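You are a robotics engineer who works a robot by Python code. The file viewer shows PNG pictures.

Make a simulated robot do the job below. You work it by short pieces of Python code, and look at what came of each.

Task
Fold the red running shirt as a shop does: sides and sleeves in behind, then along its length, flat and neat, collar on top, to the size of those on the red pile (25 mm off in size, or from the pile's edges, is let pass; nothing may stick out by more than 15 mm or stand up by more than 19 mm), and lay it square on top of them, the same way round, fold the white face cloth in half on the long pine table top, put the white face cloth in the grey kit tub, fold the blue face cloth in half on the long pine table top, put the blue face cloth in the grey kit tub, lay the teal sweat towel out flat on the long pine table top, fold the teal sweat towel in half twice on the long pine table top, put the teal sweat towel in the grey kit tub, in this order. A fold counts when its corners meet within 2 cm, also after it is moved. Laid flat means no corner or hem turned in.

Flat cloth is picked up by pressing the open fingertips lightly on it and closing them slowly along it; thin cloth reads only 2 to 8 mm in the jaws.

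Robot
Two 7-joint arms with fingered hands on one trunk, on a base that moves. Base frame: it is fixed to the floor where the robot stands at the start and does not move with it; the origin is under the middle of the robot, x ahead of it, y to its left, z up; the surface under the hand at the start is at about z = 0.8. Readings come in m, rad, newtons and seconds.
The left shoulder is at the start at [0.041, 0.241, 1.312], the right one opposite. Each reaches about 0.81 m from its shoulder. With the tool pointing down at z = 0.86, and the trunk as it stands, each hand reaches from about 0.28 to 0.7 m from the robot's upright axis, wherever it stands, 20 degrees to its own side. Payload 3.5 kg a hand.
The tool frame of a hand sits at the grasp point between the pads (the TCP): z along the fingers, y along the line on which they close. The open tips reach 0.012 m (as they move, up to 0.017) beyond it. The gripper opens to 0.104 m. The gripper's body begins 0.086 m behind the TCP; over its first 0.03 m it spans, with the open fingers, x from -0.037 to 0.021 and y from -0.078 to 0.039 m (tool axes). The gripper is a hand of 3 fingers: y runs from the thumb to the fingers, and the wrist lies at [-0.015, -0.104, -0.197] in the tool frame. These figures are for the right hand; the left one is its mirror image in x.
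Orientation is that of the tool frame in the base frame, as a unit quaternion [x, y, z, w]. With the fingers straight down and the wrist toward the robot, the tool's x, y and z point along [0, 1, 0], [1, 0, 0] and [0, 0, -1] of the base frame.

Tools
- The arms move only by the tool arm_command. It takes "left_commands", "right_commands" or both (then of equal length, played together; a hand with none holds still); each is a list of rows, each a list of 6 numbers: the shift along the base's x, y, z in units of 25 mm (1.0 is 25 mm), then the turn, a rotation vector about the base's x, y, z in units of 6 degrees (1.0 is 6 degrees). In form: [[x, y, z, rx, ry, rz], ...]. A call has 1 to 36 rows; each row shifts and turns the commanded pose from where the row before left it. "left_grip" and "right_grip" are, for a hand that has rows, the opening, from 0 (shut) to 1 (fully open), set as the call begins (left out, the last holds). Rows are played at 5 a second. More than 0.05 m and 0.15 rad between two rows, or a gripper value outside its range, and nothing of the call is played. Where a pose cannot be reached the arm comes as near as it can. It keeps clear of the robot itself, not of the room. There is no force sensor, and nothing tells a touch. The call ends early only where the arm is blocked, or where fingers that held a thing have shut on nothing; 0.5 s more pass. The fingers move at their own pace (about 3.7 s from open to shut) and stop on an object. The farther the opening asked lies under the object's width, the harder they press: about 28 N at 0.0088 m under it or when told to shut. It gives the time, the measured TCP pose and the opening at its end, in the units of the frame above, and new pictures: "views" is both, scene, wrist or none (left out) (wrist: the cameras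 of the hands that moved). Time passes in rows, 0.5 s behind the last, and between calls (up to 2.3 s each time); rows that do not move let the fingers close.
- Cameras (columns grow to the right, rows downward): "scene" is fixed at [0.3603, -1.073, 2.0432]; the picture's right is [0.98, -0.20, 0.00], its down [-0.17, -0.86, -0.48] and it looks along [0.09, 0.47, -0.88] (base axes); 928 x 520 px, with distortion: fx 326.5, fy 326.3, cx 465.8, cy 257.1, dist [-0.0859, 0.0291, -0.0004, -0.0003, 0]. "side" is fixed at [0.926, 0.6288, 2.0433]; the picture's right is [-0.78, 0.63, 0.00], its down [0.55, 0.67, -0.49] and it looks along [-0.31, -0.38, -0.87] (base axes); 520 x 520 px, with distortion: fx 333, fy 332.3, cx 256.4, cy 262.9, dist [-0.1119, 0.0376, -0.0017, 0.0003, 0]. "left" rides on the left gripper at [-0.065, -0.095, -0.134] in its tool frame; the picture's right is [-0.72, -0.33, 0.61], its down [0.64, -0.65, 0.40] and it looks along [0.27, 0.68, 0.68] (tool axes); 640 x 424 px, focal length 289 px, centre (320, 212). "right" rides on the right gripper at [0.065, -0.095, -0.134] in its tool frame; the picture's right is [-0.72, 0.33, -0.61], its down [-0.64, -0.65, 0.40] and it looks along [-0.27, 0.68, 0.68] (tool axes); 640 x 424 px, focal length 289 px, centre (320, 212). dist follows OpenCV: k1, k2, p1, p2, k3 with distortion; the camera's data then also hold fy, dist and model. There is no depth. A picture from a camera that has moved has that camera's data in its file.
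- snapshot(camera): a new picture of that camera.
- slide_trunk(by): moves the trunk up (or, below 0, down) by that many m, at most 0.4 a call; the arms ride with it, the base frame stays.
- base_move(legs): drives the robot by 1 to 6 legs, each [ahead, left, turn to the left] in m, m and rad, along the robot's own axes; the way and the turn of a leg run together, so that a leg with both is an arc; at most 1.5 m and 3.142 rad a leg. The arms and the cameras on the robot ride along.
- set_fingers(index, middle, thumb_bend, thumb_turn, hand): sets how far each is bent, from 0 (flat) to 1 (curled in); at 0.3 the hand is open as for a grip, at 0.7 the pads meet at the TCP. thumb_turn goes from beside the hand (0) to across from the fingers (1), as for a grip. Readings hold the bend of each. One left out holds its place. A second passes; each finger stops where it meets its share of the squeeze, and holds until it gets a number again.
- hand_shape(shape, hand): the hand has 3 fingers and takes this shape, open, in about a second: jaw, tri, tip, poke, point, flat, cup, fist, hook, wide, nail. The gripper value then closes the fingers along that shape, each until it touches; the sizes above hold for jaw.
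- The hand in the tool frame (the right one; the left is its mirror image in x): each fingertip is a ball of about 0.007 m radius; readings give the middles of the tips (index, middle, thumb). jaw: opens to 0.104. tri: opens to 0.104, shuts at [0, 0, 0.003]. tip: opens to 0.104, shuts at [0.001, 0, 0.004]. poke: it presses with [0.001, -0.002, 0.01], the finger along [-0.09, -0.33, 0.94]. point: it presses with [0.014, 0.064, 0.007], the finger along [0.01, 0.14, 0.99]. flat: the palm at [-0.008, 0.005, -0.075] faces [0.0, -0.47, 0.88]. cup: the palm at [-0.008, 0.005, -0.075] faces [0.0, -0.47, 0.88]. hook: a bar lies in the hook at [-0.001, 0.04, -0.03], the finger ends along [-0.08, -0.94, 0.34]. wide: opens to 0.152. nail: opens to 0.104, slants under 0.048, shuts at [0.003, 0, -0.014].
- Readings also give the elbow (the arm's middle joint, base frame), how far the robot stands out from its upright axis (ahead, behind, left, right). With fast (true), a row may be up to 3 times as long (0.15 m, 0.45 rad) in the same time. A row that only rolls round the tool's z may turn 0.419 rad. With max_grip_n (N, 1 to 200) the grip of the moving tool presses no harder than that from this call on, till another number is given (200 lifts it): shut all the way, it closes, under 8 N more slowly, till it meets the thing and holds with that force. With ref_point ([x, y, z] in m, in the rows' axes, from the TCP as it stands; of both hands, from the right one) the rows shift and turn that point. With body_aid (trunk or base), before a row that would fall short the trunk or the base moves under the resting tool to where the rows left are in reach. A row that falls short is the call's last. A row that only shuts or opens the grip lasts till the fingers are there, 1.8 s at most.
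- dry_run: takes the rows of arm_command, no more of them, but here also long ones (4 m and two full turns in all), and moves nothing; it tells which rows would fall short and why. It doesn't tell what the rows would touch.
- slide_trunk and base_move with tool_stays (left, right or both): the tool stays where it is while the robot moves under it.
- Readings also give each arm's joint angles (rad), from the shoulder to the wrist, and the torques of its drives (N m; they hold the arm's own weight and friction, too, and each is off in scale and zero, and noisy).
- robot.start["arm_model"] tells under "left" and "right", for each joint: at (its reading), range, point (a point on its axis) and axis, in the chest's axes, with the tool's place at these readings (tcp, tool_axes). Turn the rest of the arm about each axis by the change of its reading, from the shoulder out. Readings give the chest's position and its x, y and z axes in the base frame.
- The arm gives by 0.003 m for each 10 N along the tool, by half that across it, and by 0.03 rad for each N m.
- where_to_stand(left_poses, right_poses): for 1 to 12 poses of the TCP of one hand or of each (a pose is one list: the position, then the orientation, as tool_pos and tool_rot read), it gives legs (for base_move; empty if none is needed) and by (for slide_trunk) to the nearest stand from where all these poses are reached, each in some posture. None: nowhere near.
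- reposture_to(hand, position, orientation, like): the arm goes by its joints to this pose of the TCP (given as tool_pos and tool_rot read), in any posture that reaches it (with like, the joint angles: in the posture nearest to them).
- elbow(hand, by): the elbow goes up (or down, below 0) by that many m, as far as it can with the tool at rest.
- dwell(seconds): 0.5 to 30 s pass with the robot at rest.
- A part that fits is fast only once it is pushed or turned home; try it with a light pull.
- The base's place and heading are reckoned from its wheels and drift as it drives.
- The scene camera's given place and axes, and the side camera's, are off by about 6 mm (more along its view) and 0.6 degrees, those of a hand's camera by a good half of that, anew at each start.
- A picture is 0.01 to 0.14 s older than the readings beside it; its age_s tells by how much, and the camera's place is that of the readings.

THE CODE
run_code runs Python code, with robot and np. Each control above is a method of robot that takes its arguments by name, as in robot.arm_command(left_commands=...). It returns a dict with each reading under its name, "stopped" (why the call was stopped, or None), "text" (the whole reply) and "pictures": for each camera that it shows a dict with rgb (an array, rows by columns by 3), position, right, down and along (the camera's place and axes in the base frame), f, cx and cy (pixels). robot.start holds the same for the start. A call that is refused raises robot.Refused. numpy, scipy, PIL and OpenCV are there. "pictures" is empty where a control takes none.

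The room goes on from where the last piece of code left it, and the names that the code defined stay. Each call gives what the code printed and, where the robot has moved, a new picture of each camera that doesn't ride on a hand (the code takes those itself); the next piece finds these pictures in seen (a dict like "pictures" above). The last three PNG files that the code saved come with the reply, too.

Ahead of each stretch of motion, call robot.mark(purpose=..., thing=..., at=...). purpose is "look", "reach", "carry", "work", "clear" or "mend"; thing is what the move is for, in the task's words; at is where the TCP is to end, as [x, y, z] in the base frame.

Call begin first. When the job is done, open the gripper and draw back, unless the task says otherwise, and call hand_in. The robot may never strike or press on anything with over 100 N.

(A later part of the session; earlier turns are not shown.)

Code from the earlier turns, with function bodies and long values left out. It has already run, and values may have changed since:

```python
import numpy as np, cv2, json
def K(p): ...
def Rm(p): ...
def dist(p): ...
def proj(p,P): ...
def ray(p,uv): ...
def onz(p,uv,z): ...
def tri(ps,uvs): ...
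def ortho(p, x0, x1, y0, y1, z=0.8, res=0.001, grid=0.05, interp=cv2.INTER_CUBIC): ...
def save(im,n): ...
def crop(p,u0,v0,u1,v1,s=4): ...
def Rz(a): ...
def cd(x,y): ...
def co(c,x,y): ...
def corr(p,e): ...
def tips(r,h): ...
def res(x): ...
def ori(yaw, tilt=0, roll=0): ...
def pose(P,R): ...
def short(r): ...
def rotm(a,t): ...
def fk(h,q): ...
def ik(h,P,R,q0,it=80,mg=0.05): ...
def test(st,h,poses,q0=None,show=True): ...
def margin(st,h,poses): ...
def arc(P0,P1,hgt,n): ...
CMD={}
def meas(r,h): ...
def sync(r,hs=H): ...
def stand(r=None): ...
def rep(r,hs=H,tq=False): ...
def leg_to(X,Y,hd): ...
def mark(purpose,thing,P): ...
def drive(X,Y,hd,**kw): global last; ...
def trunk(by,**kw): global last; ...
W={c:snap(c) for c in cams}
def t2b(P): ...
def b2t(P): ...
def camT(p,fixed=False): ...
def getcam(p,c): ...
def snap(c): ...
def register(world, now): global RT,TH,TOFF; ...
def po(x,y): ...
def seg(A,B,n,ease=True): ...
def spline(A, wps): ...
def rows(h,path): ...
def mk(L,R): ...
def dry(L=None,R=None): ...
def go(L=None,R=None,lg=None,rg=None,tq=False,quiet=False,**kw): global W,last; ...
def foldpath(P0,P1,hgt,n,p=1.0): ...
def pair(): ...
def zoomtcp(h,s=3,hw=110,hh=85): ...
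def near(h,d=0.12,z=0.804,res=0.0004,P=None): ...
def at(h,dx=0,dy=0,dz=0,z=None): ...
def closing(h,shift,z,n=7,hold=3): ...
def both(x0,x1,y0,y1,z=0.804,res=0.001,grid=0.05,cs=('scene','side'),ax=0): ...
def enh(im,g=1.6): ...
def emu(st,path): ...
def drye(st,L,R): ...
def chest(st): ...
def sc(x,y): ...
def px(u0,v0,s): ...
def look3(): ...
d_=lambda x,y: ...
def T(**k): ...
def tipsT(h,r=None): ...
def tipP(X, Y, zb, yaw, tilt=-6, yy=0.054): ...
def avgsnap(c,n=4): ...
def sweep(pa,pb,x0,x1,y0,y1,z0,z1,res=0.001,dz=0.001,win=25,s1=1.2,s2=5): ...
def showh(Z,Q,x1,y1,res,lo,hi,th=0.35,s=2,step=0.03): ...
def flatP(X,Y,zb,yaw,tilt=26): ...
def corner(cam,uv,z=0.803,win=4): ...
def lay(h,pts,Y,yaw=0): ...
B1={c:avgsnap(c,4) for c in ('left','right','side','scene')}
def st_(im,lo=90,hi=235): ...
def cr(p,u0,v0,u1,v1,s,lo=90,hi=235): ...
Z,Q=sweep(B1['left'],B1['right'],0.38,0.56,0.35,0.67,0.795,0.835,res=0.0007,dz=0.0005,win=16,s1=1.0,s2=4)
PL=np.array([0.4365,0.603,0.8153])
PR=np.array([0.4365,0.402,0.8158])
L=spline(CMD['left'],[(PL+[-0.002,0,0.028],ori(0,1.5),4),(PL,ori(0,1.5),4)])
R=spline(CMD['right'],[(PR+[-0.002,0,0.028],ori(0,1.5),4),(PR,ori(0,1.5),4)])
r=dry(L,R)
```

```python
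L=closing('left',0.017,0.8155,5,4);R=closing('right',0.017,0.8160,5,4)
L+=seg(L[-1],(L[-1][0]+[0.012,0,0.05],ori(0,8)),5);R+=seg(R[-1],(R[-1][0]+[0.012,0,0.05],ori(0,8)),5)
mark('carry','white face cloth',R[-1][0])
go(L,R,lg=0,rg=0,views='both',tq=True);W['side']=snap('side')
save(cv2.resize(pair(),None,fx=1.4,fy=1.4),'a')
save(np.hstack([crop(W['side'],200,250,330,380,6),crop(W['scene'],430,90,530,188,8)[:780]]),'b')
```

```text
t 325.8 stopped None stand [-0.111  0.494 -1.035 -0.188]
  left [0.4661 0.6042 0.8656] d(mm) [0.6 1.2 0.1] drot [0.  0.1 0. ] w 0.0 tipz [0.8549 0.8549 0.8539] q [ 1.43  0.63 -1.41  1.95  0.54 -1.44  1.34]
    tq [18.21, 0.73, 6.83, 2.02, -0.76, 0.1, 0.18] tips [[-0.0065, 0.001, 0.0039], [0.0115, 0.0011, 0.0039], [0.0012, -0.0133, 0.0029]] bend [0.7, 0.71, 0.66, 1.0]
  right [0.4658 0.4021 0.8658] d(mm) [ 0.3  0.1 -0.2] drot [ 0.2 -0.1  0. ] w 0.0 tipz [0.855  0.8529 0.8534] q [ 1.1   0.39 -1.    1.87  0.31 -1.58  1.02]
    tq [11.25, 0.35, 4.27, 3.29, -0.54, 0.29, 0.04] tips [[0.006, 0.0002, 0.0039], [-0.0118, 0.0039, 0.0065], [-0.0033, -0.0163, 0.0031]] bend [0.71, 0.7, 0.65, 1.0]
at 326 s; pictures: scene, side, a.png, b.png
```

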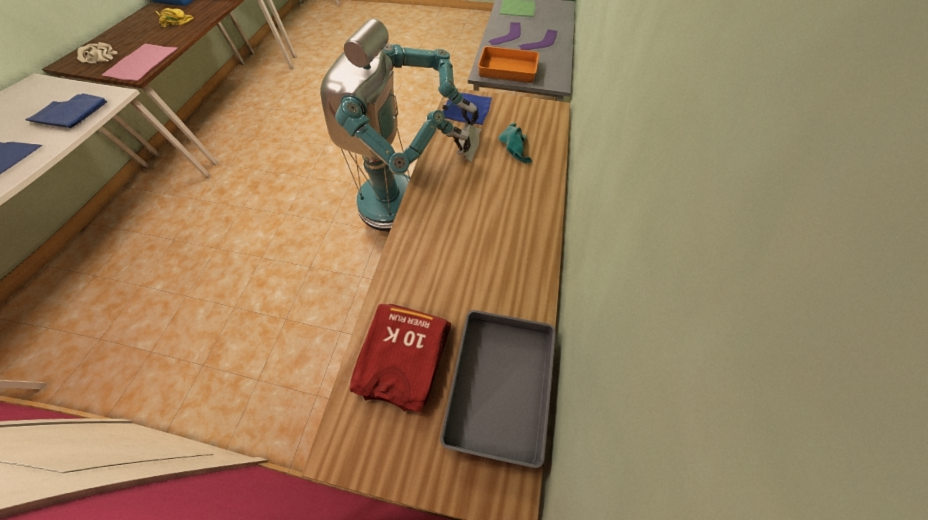

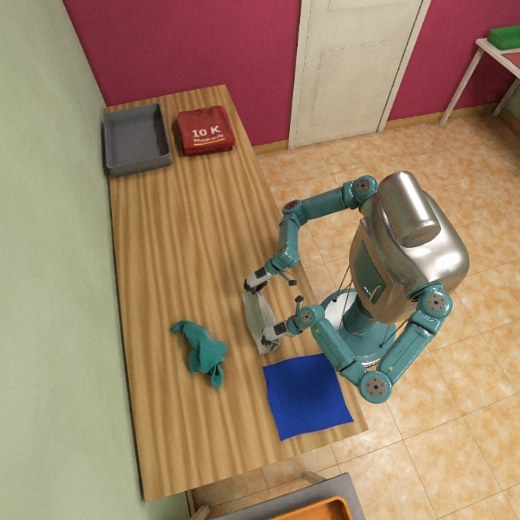

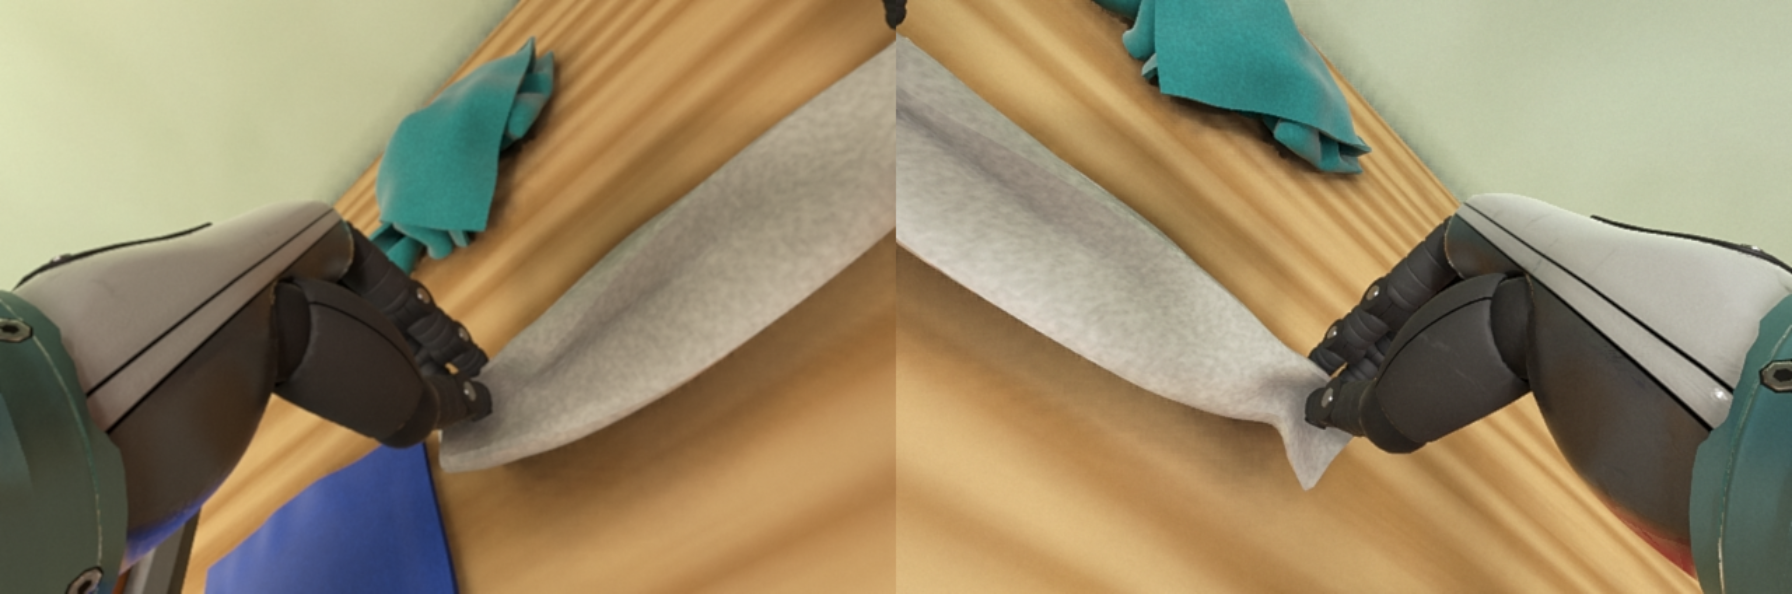

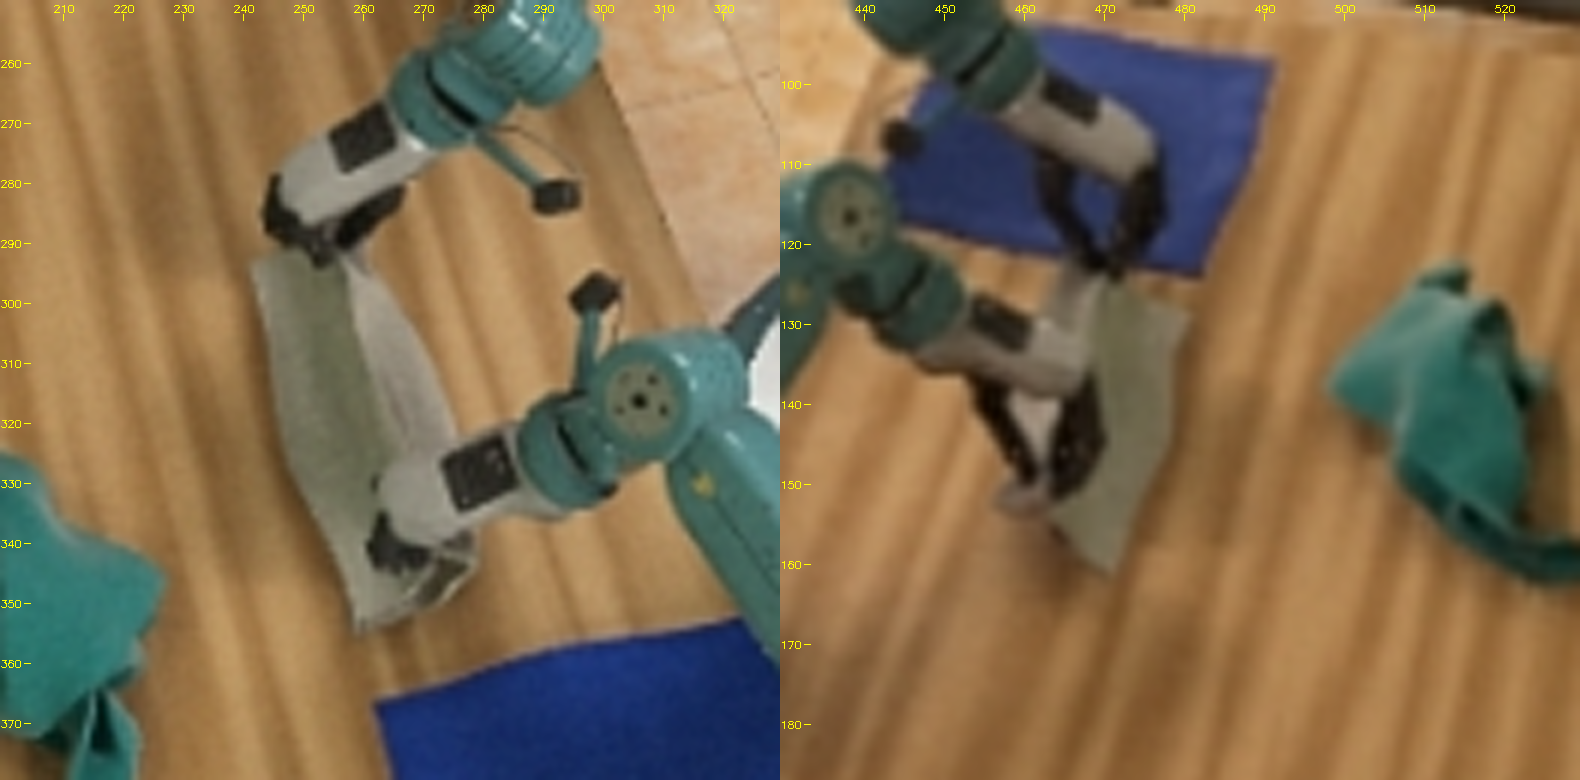

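```python
B2={c:avgsnap(c,6) for c in ('side','scene')}
save(np.hstack([cr(B2['side'],245,320,295,365,18,40,215),cr(B2['scene'],445,118,495,163,18,40,215)]),'a')
save(np.hstack([ortho(B2['side'],0.38,0.56,0.52,0.70,z=z,res=0.0003,grid=0.02) for z in (0.805,0.85)]).clip(0,255).astype(np.uint8),'b')
```

```text
at 326 s; pictures: a.png, b.png
```

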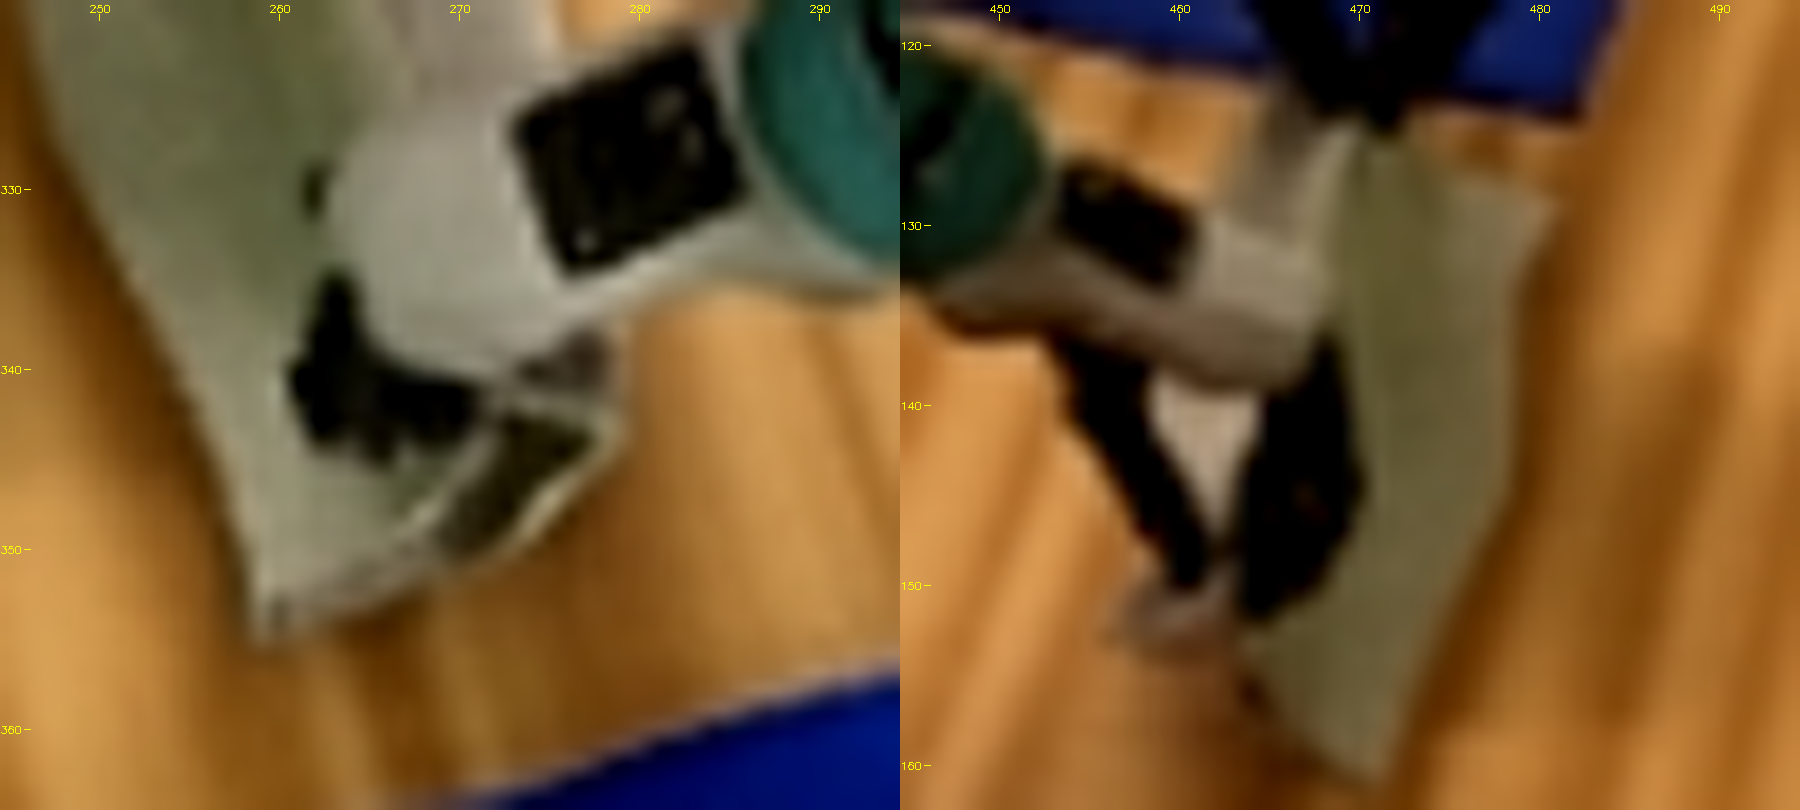

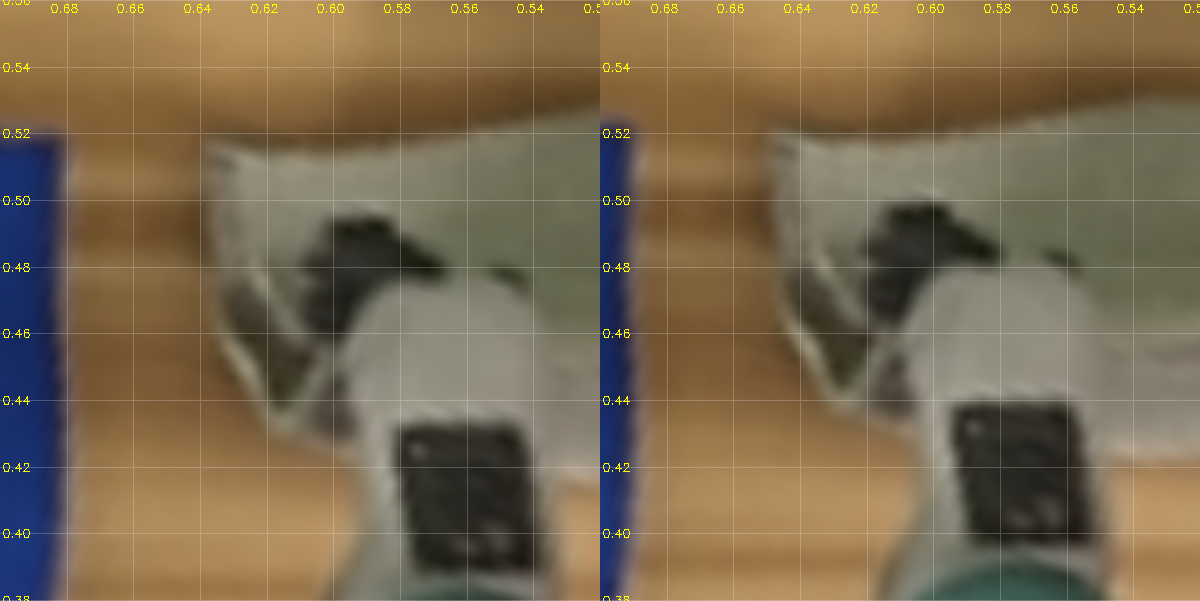

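```python
L=seg(CMD['left'],(CMD['left'][0]+[0.022,0,0.032],ori(0,14)),4);R=seg(CMD['right'],(CMD['right'][0]+[0.022,0,0.032],ori(0,14)),4)
mark('carry','white face cloth',R[-1][0])
go(L,R,views='both',tq=True);W['side']=snap('side')
save(cv2.resize(pair(),None,fx=1.4,fy=1.4),'a')
B2={c:avgsnap(c,4) for c in ('side','scene')}
save(np.hstack([cr(B2['side'],230,280,300,365,11,40,215),cr(B2['scene'],445,100,515,185,11,40,215)]),'b')
```

```text
t 327.2 stopped None stand [-0.111  0.494 -1.035 -0.188]
  left [0.4877 0.6037 0.8979] d(mm) [0.2 0.7 0.4] drot [-0.   0.3  0.1] w 0.0 tipz [0.8873 0.8885 0.8849] q [ 1.46  0.63 -1.38  1.95  0.48 -1.43  1.34]
    tq [17.76, 0.72, 6.85, 1.72, -1.04, -0.02, 0.18] tips [[-0.0065, 0.001, 0.0039], [0.0124, 0.0009, 0.0027], [0.0012, -0.0133, 0.0029]] bend [0.7, 0.71, 0.67, 1.0]
  right [0.4878 0.4018 0.8975] d(mm) [ 0.3 -0.2 -0.5] drot [0.2 0.2 0.2] w 0.0 tipz [0.886  0.885  0.8844] q [ 1.14  0.38 -0.99  1.87  0.26 -1.55  1.01]
    tq [11.98, 0.44, 4.5, 2.78, -0.58, 0.52, -0.01] tips [[0.007, 0.0007, 0.0048], [-0.0111, 0.0053, 0.0069], [-0.0034, -0.0145, 0.0027]] bend [0.7, 0.69, 0.65, 1.0]
at 328 s; pictures: scene, side, a.png, b.png
```

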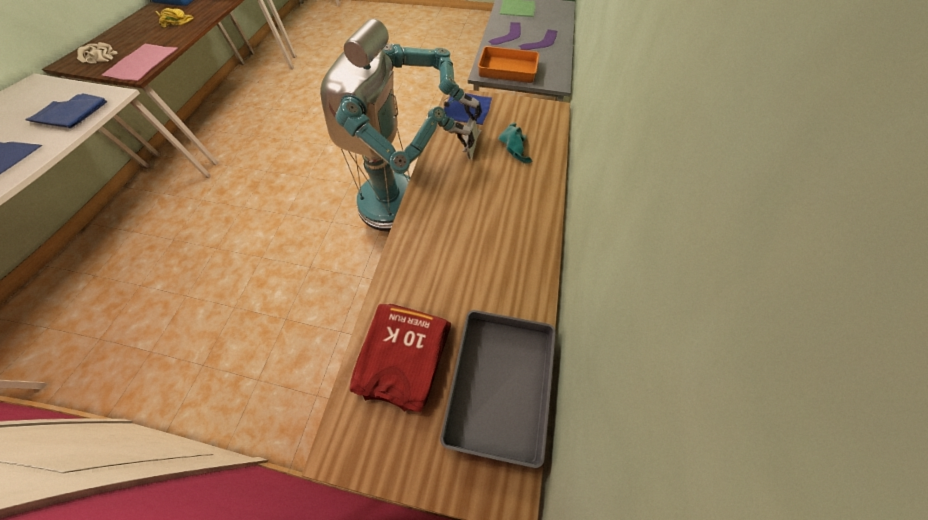

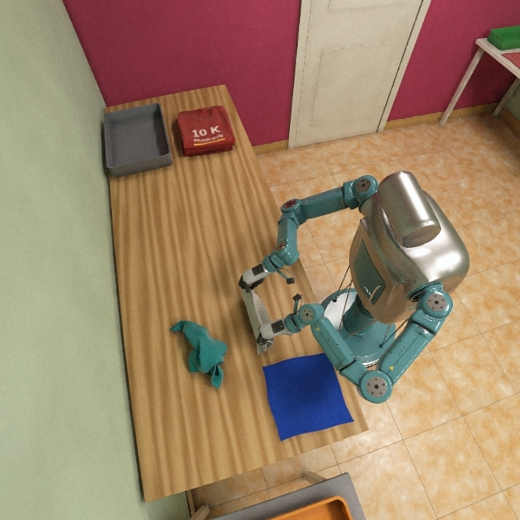

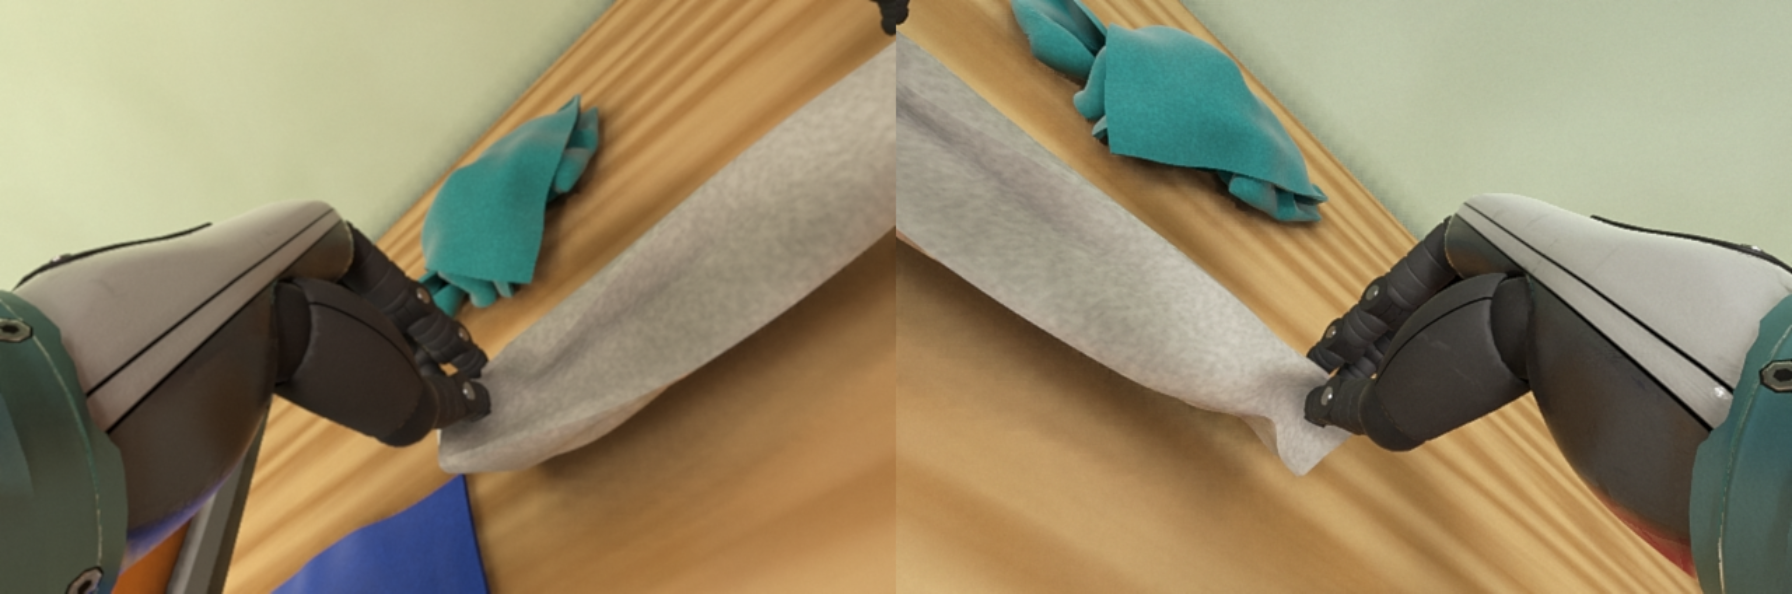

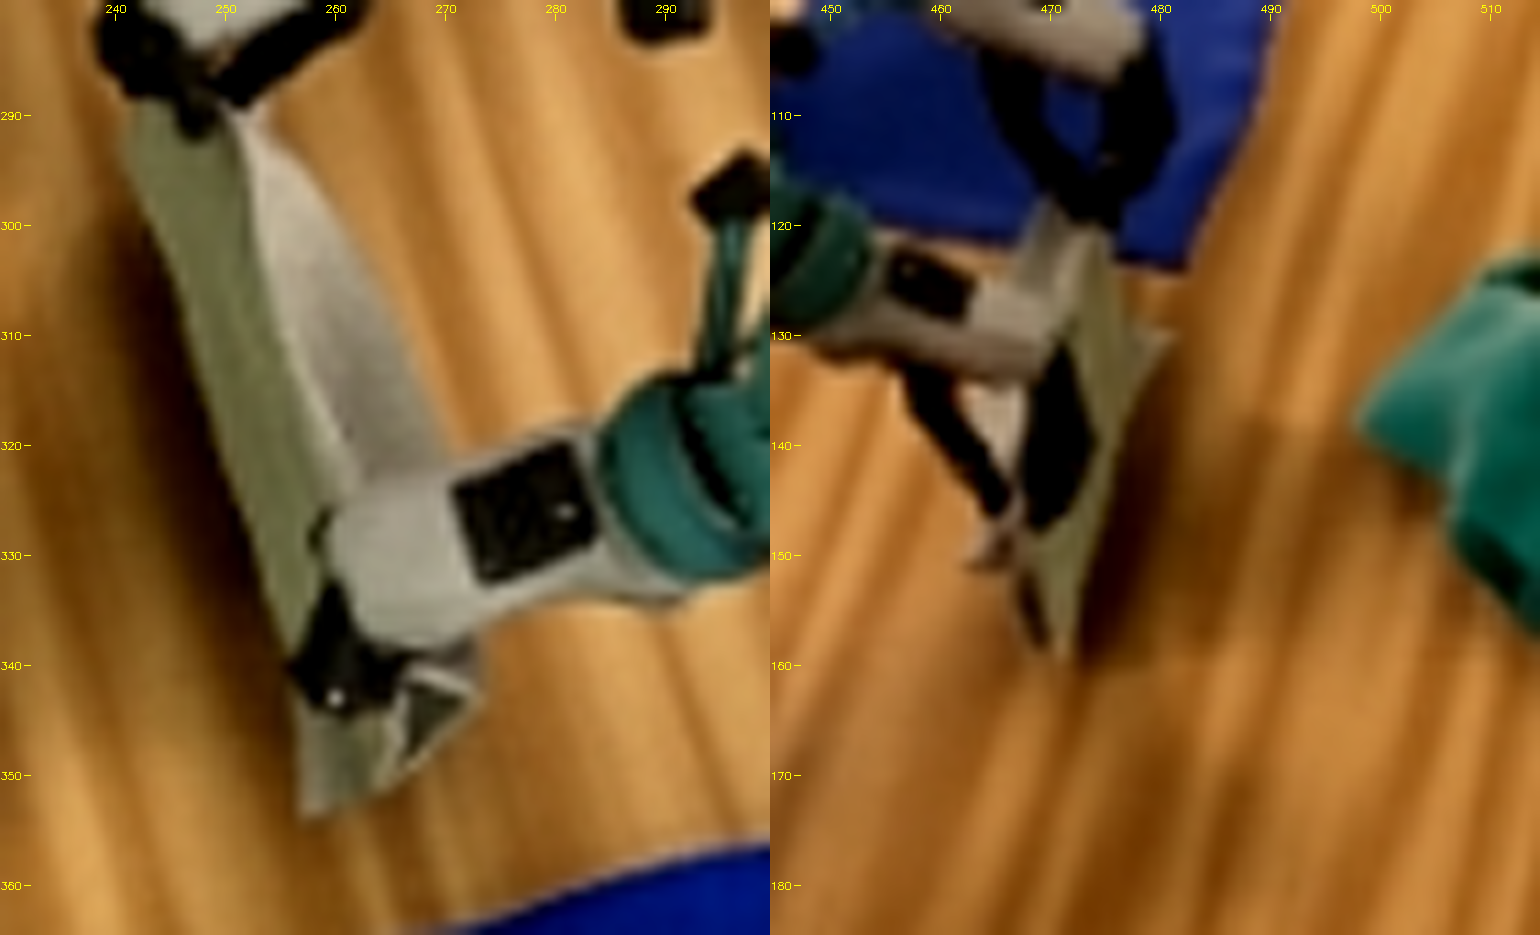

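```python
pts=[(0.511,0.902,14,3),(0.492,0.868,9,4),(0.4535,0.8165,1.5,6)]
L=lay('left',pts,0.604);R=lay('right',pts,0.402)
mark('mend','white face cloth',L[-1][0])
go(L,R,views='both',tq=True);W['side']=snap('side')
save(cv2.resize(pair(),None,fx=1.4,fy=1.4),'a')
B2={c:avgsnap(c,4) for c in ('side','scene')}
save(np.hstack([cr(B2['side'],230,280,300,365,11,40,215),cr(B2['scene'],445,100,515,185,11,40,215)]),'b')
```

```text
t 330.6 stopped None stand [-0.111  0.494 -1.035 -0.187]
  left [0.4554 0.6047 0.8211] d(mm) [1.9 0.7 4.6] drot [ 0.  -0.3  0.1] w 0.0 tipz [0.8102 0.8102 0.8108] q [ 1.36  0.61 -1.41  1.87  0.57 -1.39  1.31]
    tq [10.69, 0.32, 2.1, 1.43, 1.0, -0.55, -0.05] tips [[-0.0065, 0.001, 0.0039], [0.011, 0.0017, 0.004], [0.0012, -0.0133, 0.0029]] bend [0.71, 0.71, 0.67, 1.0]
  right [0.4558 0.4018 0.8205] d(mm) [ 2.3 -0.2  4. ] drot [-0.2 -0.3  0.1] w 0.0 tipz [0.8087 0.8078 0.8104] q [ 1.05  0.38 -1.02  1.79  0.35 -1.55  1.  ]
    tq [6.94, 0.53, 1.54, 1.74, 0.8, -0.76, -0.13] tips [[0.007, 0.0007, 0.0048], [-0.0114, 0.0047, 0.0059], [-0.0034, -0.0145, 0.0027]] bend [0.71, 0.7, 0.65, 1.0]
at 331 s; pictures: scene, side, a.png, b.png
```

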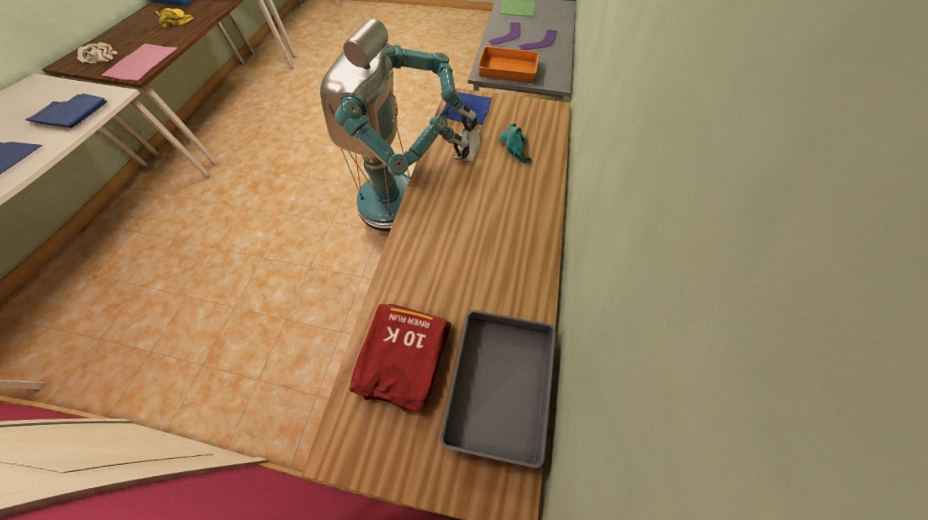

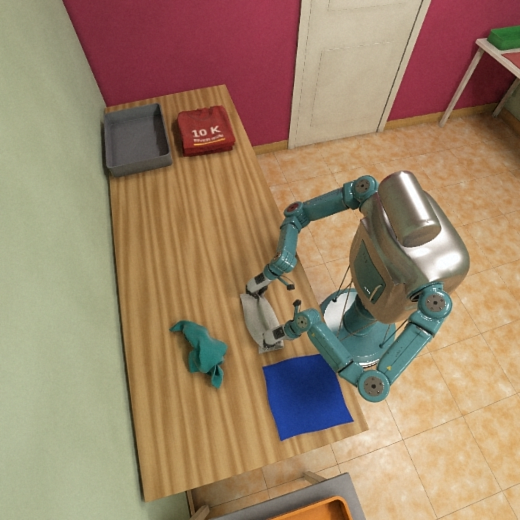

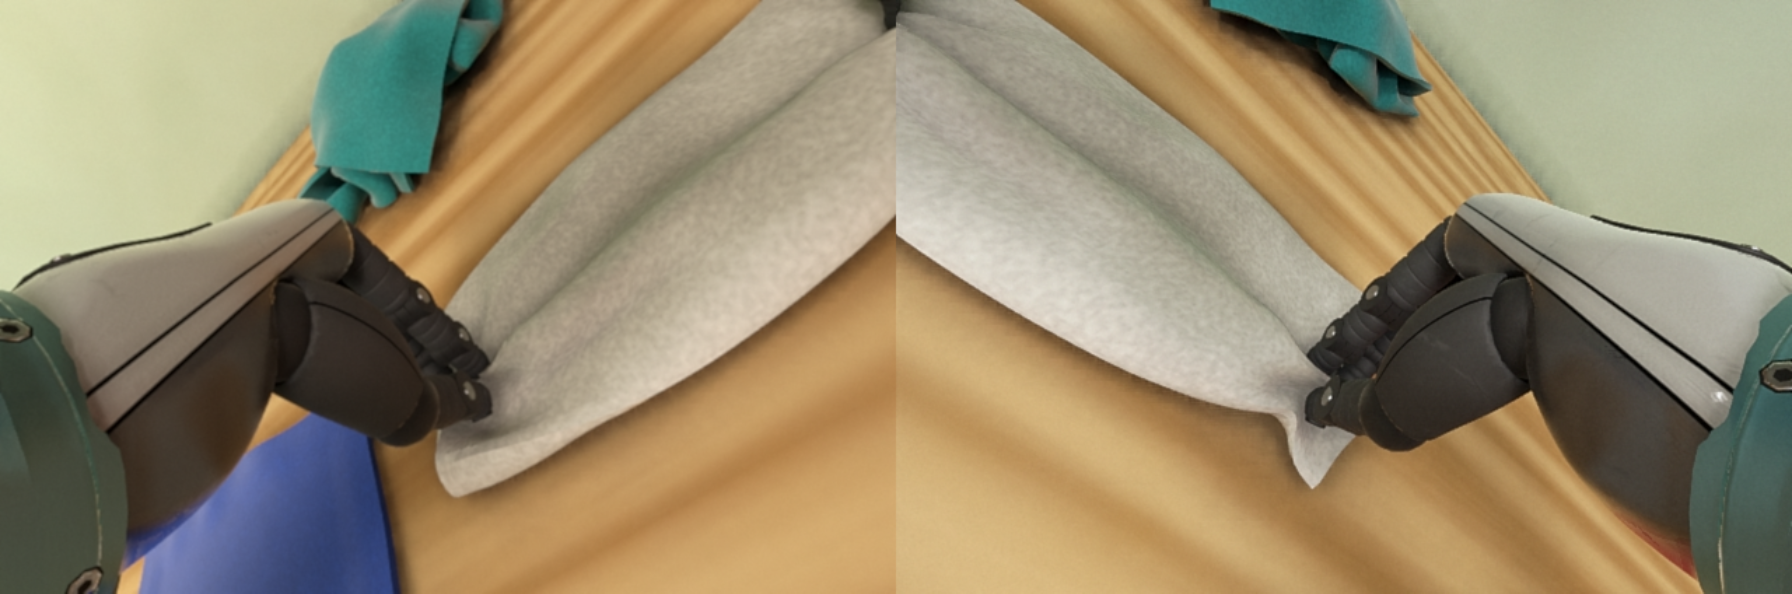

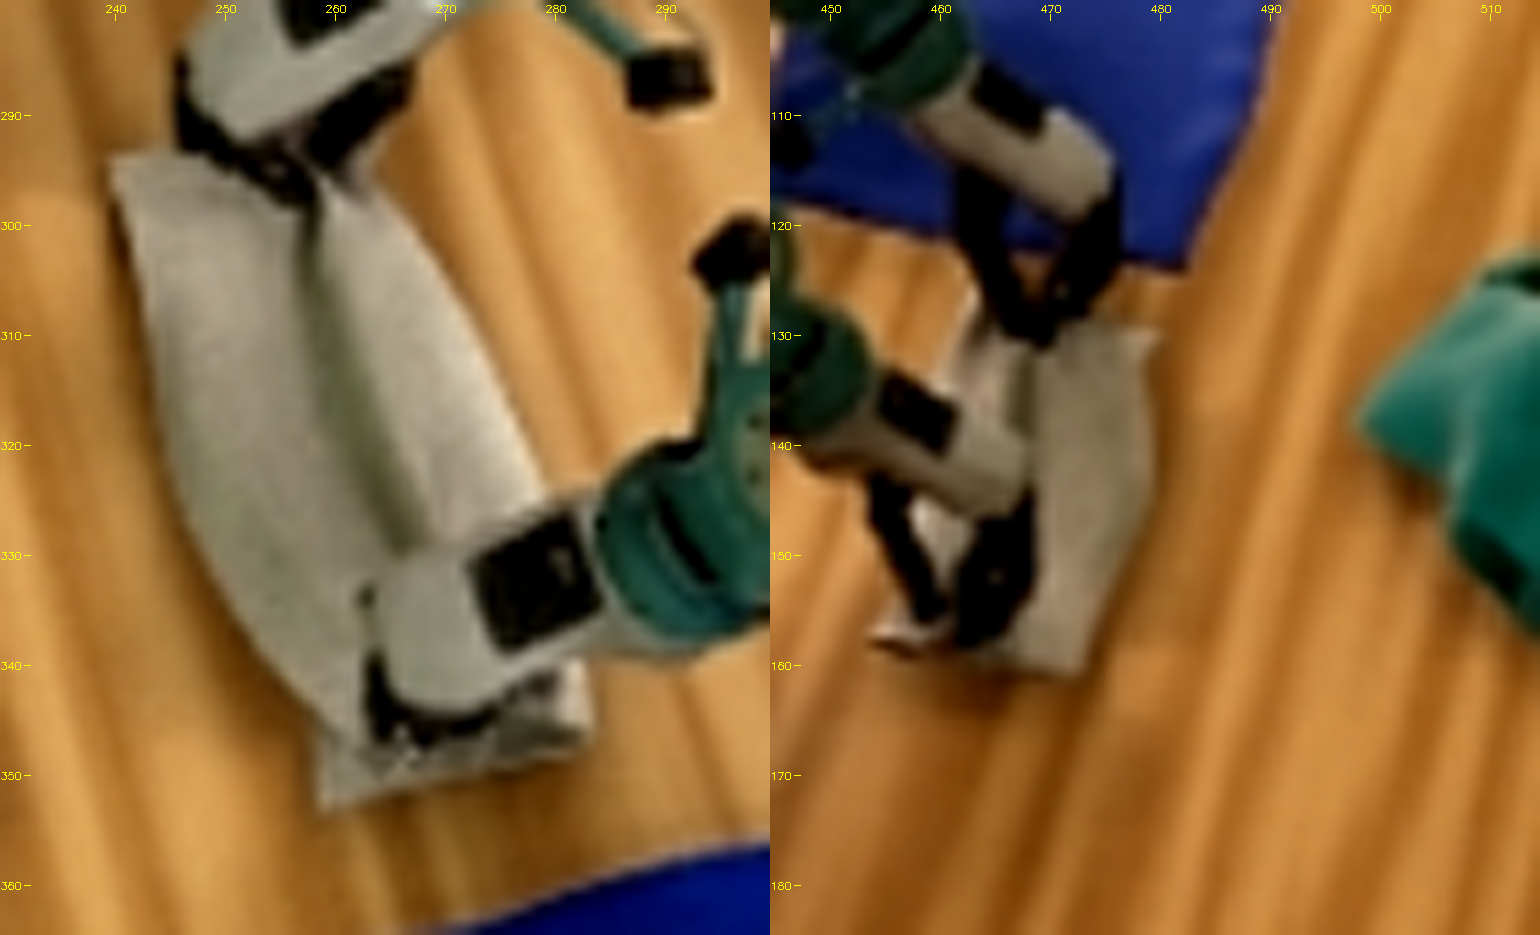

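```python
L=spline(CMD['left'],[(np.array([0.456,0.604,0.827]),ori(0,1.5),2),(np.array([0.477,0.607,0.826]),ori(0,1.5),3),(np.array([0.477,0.607,0.818]),ori(0,1.5),2)])
R=seg(CMD['right'],(np.array([0.455,0.402,0.8188]),ori(0,1.5)),2);R+=[R[-1]]*5
mark('mend','white face cloth',L[-1][0])
go(L,R,tq=True);W['side']=snap('side')
B2={c:avgsnap(c,4) for c in ('side','scene')}
save(np.hstack([cr(B2['side'],230,280,300,365,11,40,215),cr(B2['scene'],445,100,515,185,11,40,215)]),'b')
```

```text
t 332.3 stopped None stand [-0.111  0.494 -1.035 -0.188]
  left [0.4779 0.6071 0.8216] d(mm) [0.9 0.1 3.6] drot [-0.   0.   0.1] w 0.0 tipz [0.8118 0.8106 0.8114] q [ 1.38  0.59 -1.42  1.78  0.61 -1.34  1.26]
    tq [14.32, 1.01, 4.1, 0.54, -0.17, -0.51, -0.07] tips [[-0.0057, 0.0005, 0.0028], [0.011, 0.0017, 0.004], [0.0012, -0.0133, 0.0029]] bend [0.71, 0.71, 0.67, 1.0]
  right [0.456  0.4022 0.8211] d(mm) [1.  0.2 2.3] drot [-0.3 -0.1  0.1] w 0.0 tipz [0.8093 0.8084 0.811 ] q [ 1.06  0.37 -1.02  1.79  0.35 -1.55  1.  ]
    tq [8.24, 0.5, 2.55, 1.8, 0.11, -0.15, -0.06] tips [[0.007, 0.0007, 0.0048], [-0.0114, 0.0047, 0.0059], [-0.0034, -0.0145, 0.0027]] bend [0.71, 0.7, 0.65, 1.0]
at 332 s; pictures: scene, side, b.png
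```

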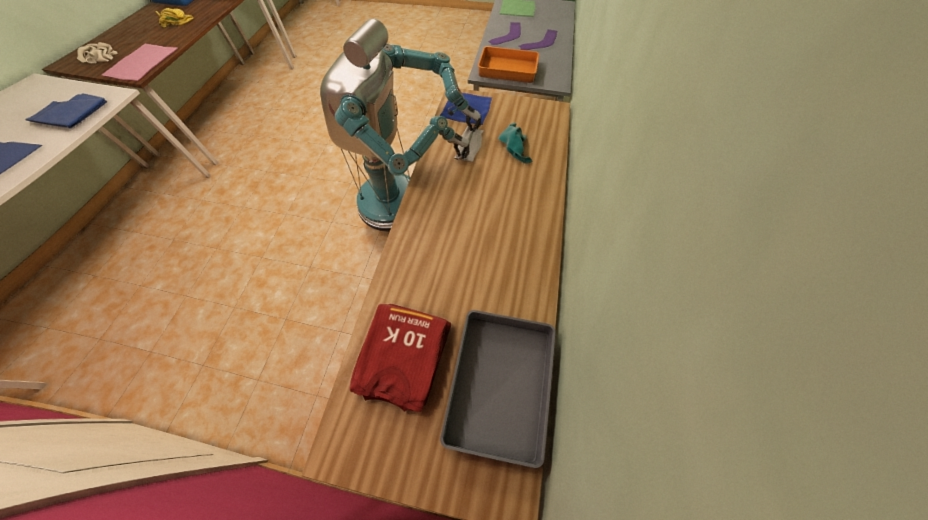

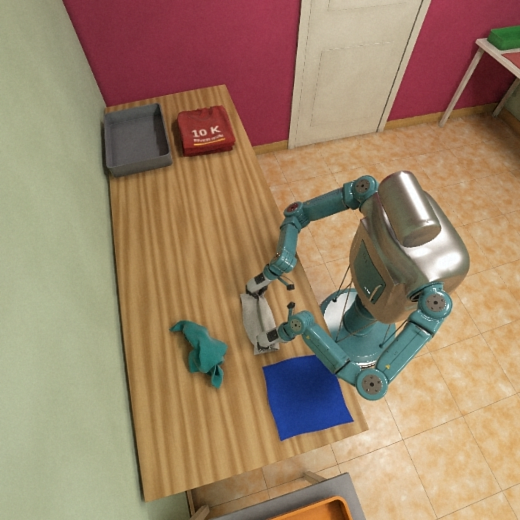

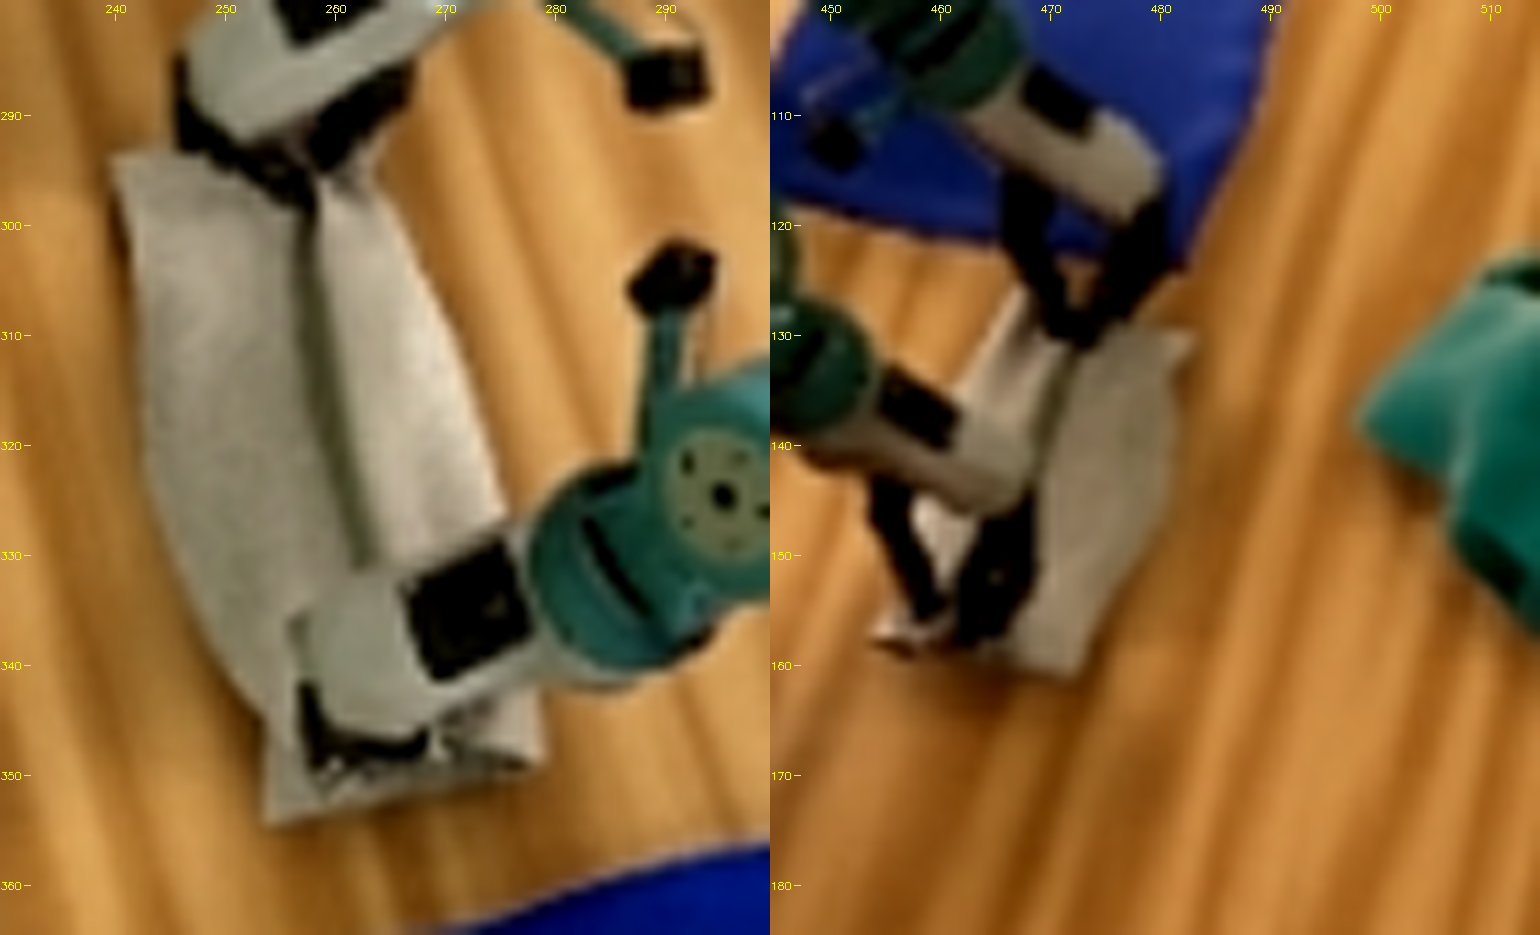

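```python
def opening(h,shift,z,n=8):
    P,R_=CMD[h];y=R_[:,1].copy();y[2]=0;y/=np.linalg.norm(y);out=[]
    for i in range(1,n+1):
        Q=P+y*shift*i/n;Q[2]=P[2]+(z-P[2])*i/n;out.append((Q,R_))
    return out
CMD['left'][0][2]=0.8195
L=opening('left',-0.020,0.8168,8);R=opening('right',-0.020,0.8168,8)
L+=[L[-1]]+seg(L[-1],(L[-1][0]+[-0.03,0,0.06],ori(0,8)),5);R+=[R[-1]]+seg(R[-1],(R[-1][0]+[-0.02,0,0.06],ori(0,8)),5)
CMD['left'][0][2]=0.818
mark('mend','white face cloth',L[-1][0])
go(L,R,lg=0.42,rg=0.42,views='both');W['side']=snap('side')
save(cv2.resize(pair(),None,fx=1.4,fy=1.4),'a')
B2={c:avgsnap(c,4) for c in ('side','scene')}
save(np.hstack([cr(B2['side'],230,280,300,365,11,40,215),cr(B2['scene'],445,100,515,185,11,40,215)]),'b')
save(np.hstack([ortho(W[c],0.36,0.58,0.34,0.68,z=0.808,res=0.0004,grid=0.02) for c in ('left','right')]),'c')
```

```text
t 335.6 stopped None stand [-0.111  0.494 -1.035 -0.188]
  left [0.4276 0.6087 0.8769] d(mm) [0.6 1.7 0.1] drot [0.  0.1 0. ] w 0.0419 tipz [0.8699 0.8704 0.8631] q [ 1.42  0.68 -1.4   2.12  0.54 -1.54  1.4 ]
  right [0.4157 0.401  0.8763] d(mm) [ 0.7 -1.  -0.5] drot [-0.2  0.2  0.1] w 0.0421 tipz [0.8695 0.8697 0.8624] q [ 1.07  0.43 -1.02  2.08  0.3  -1.73  1.09]
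at 336 s; pictures: scene, side, a.png, b.png, c.png
```

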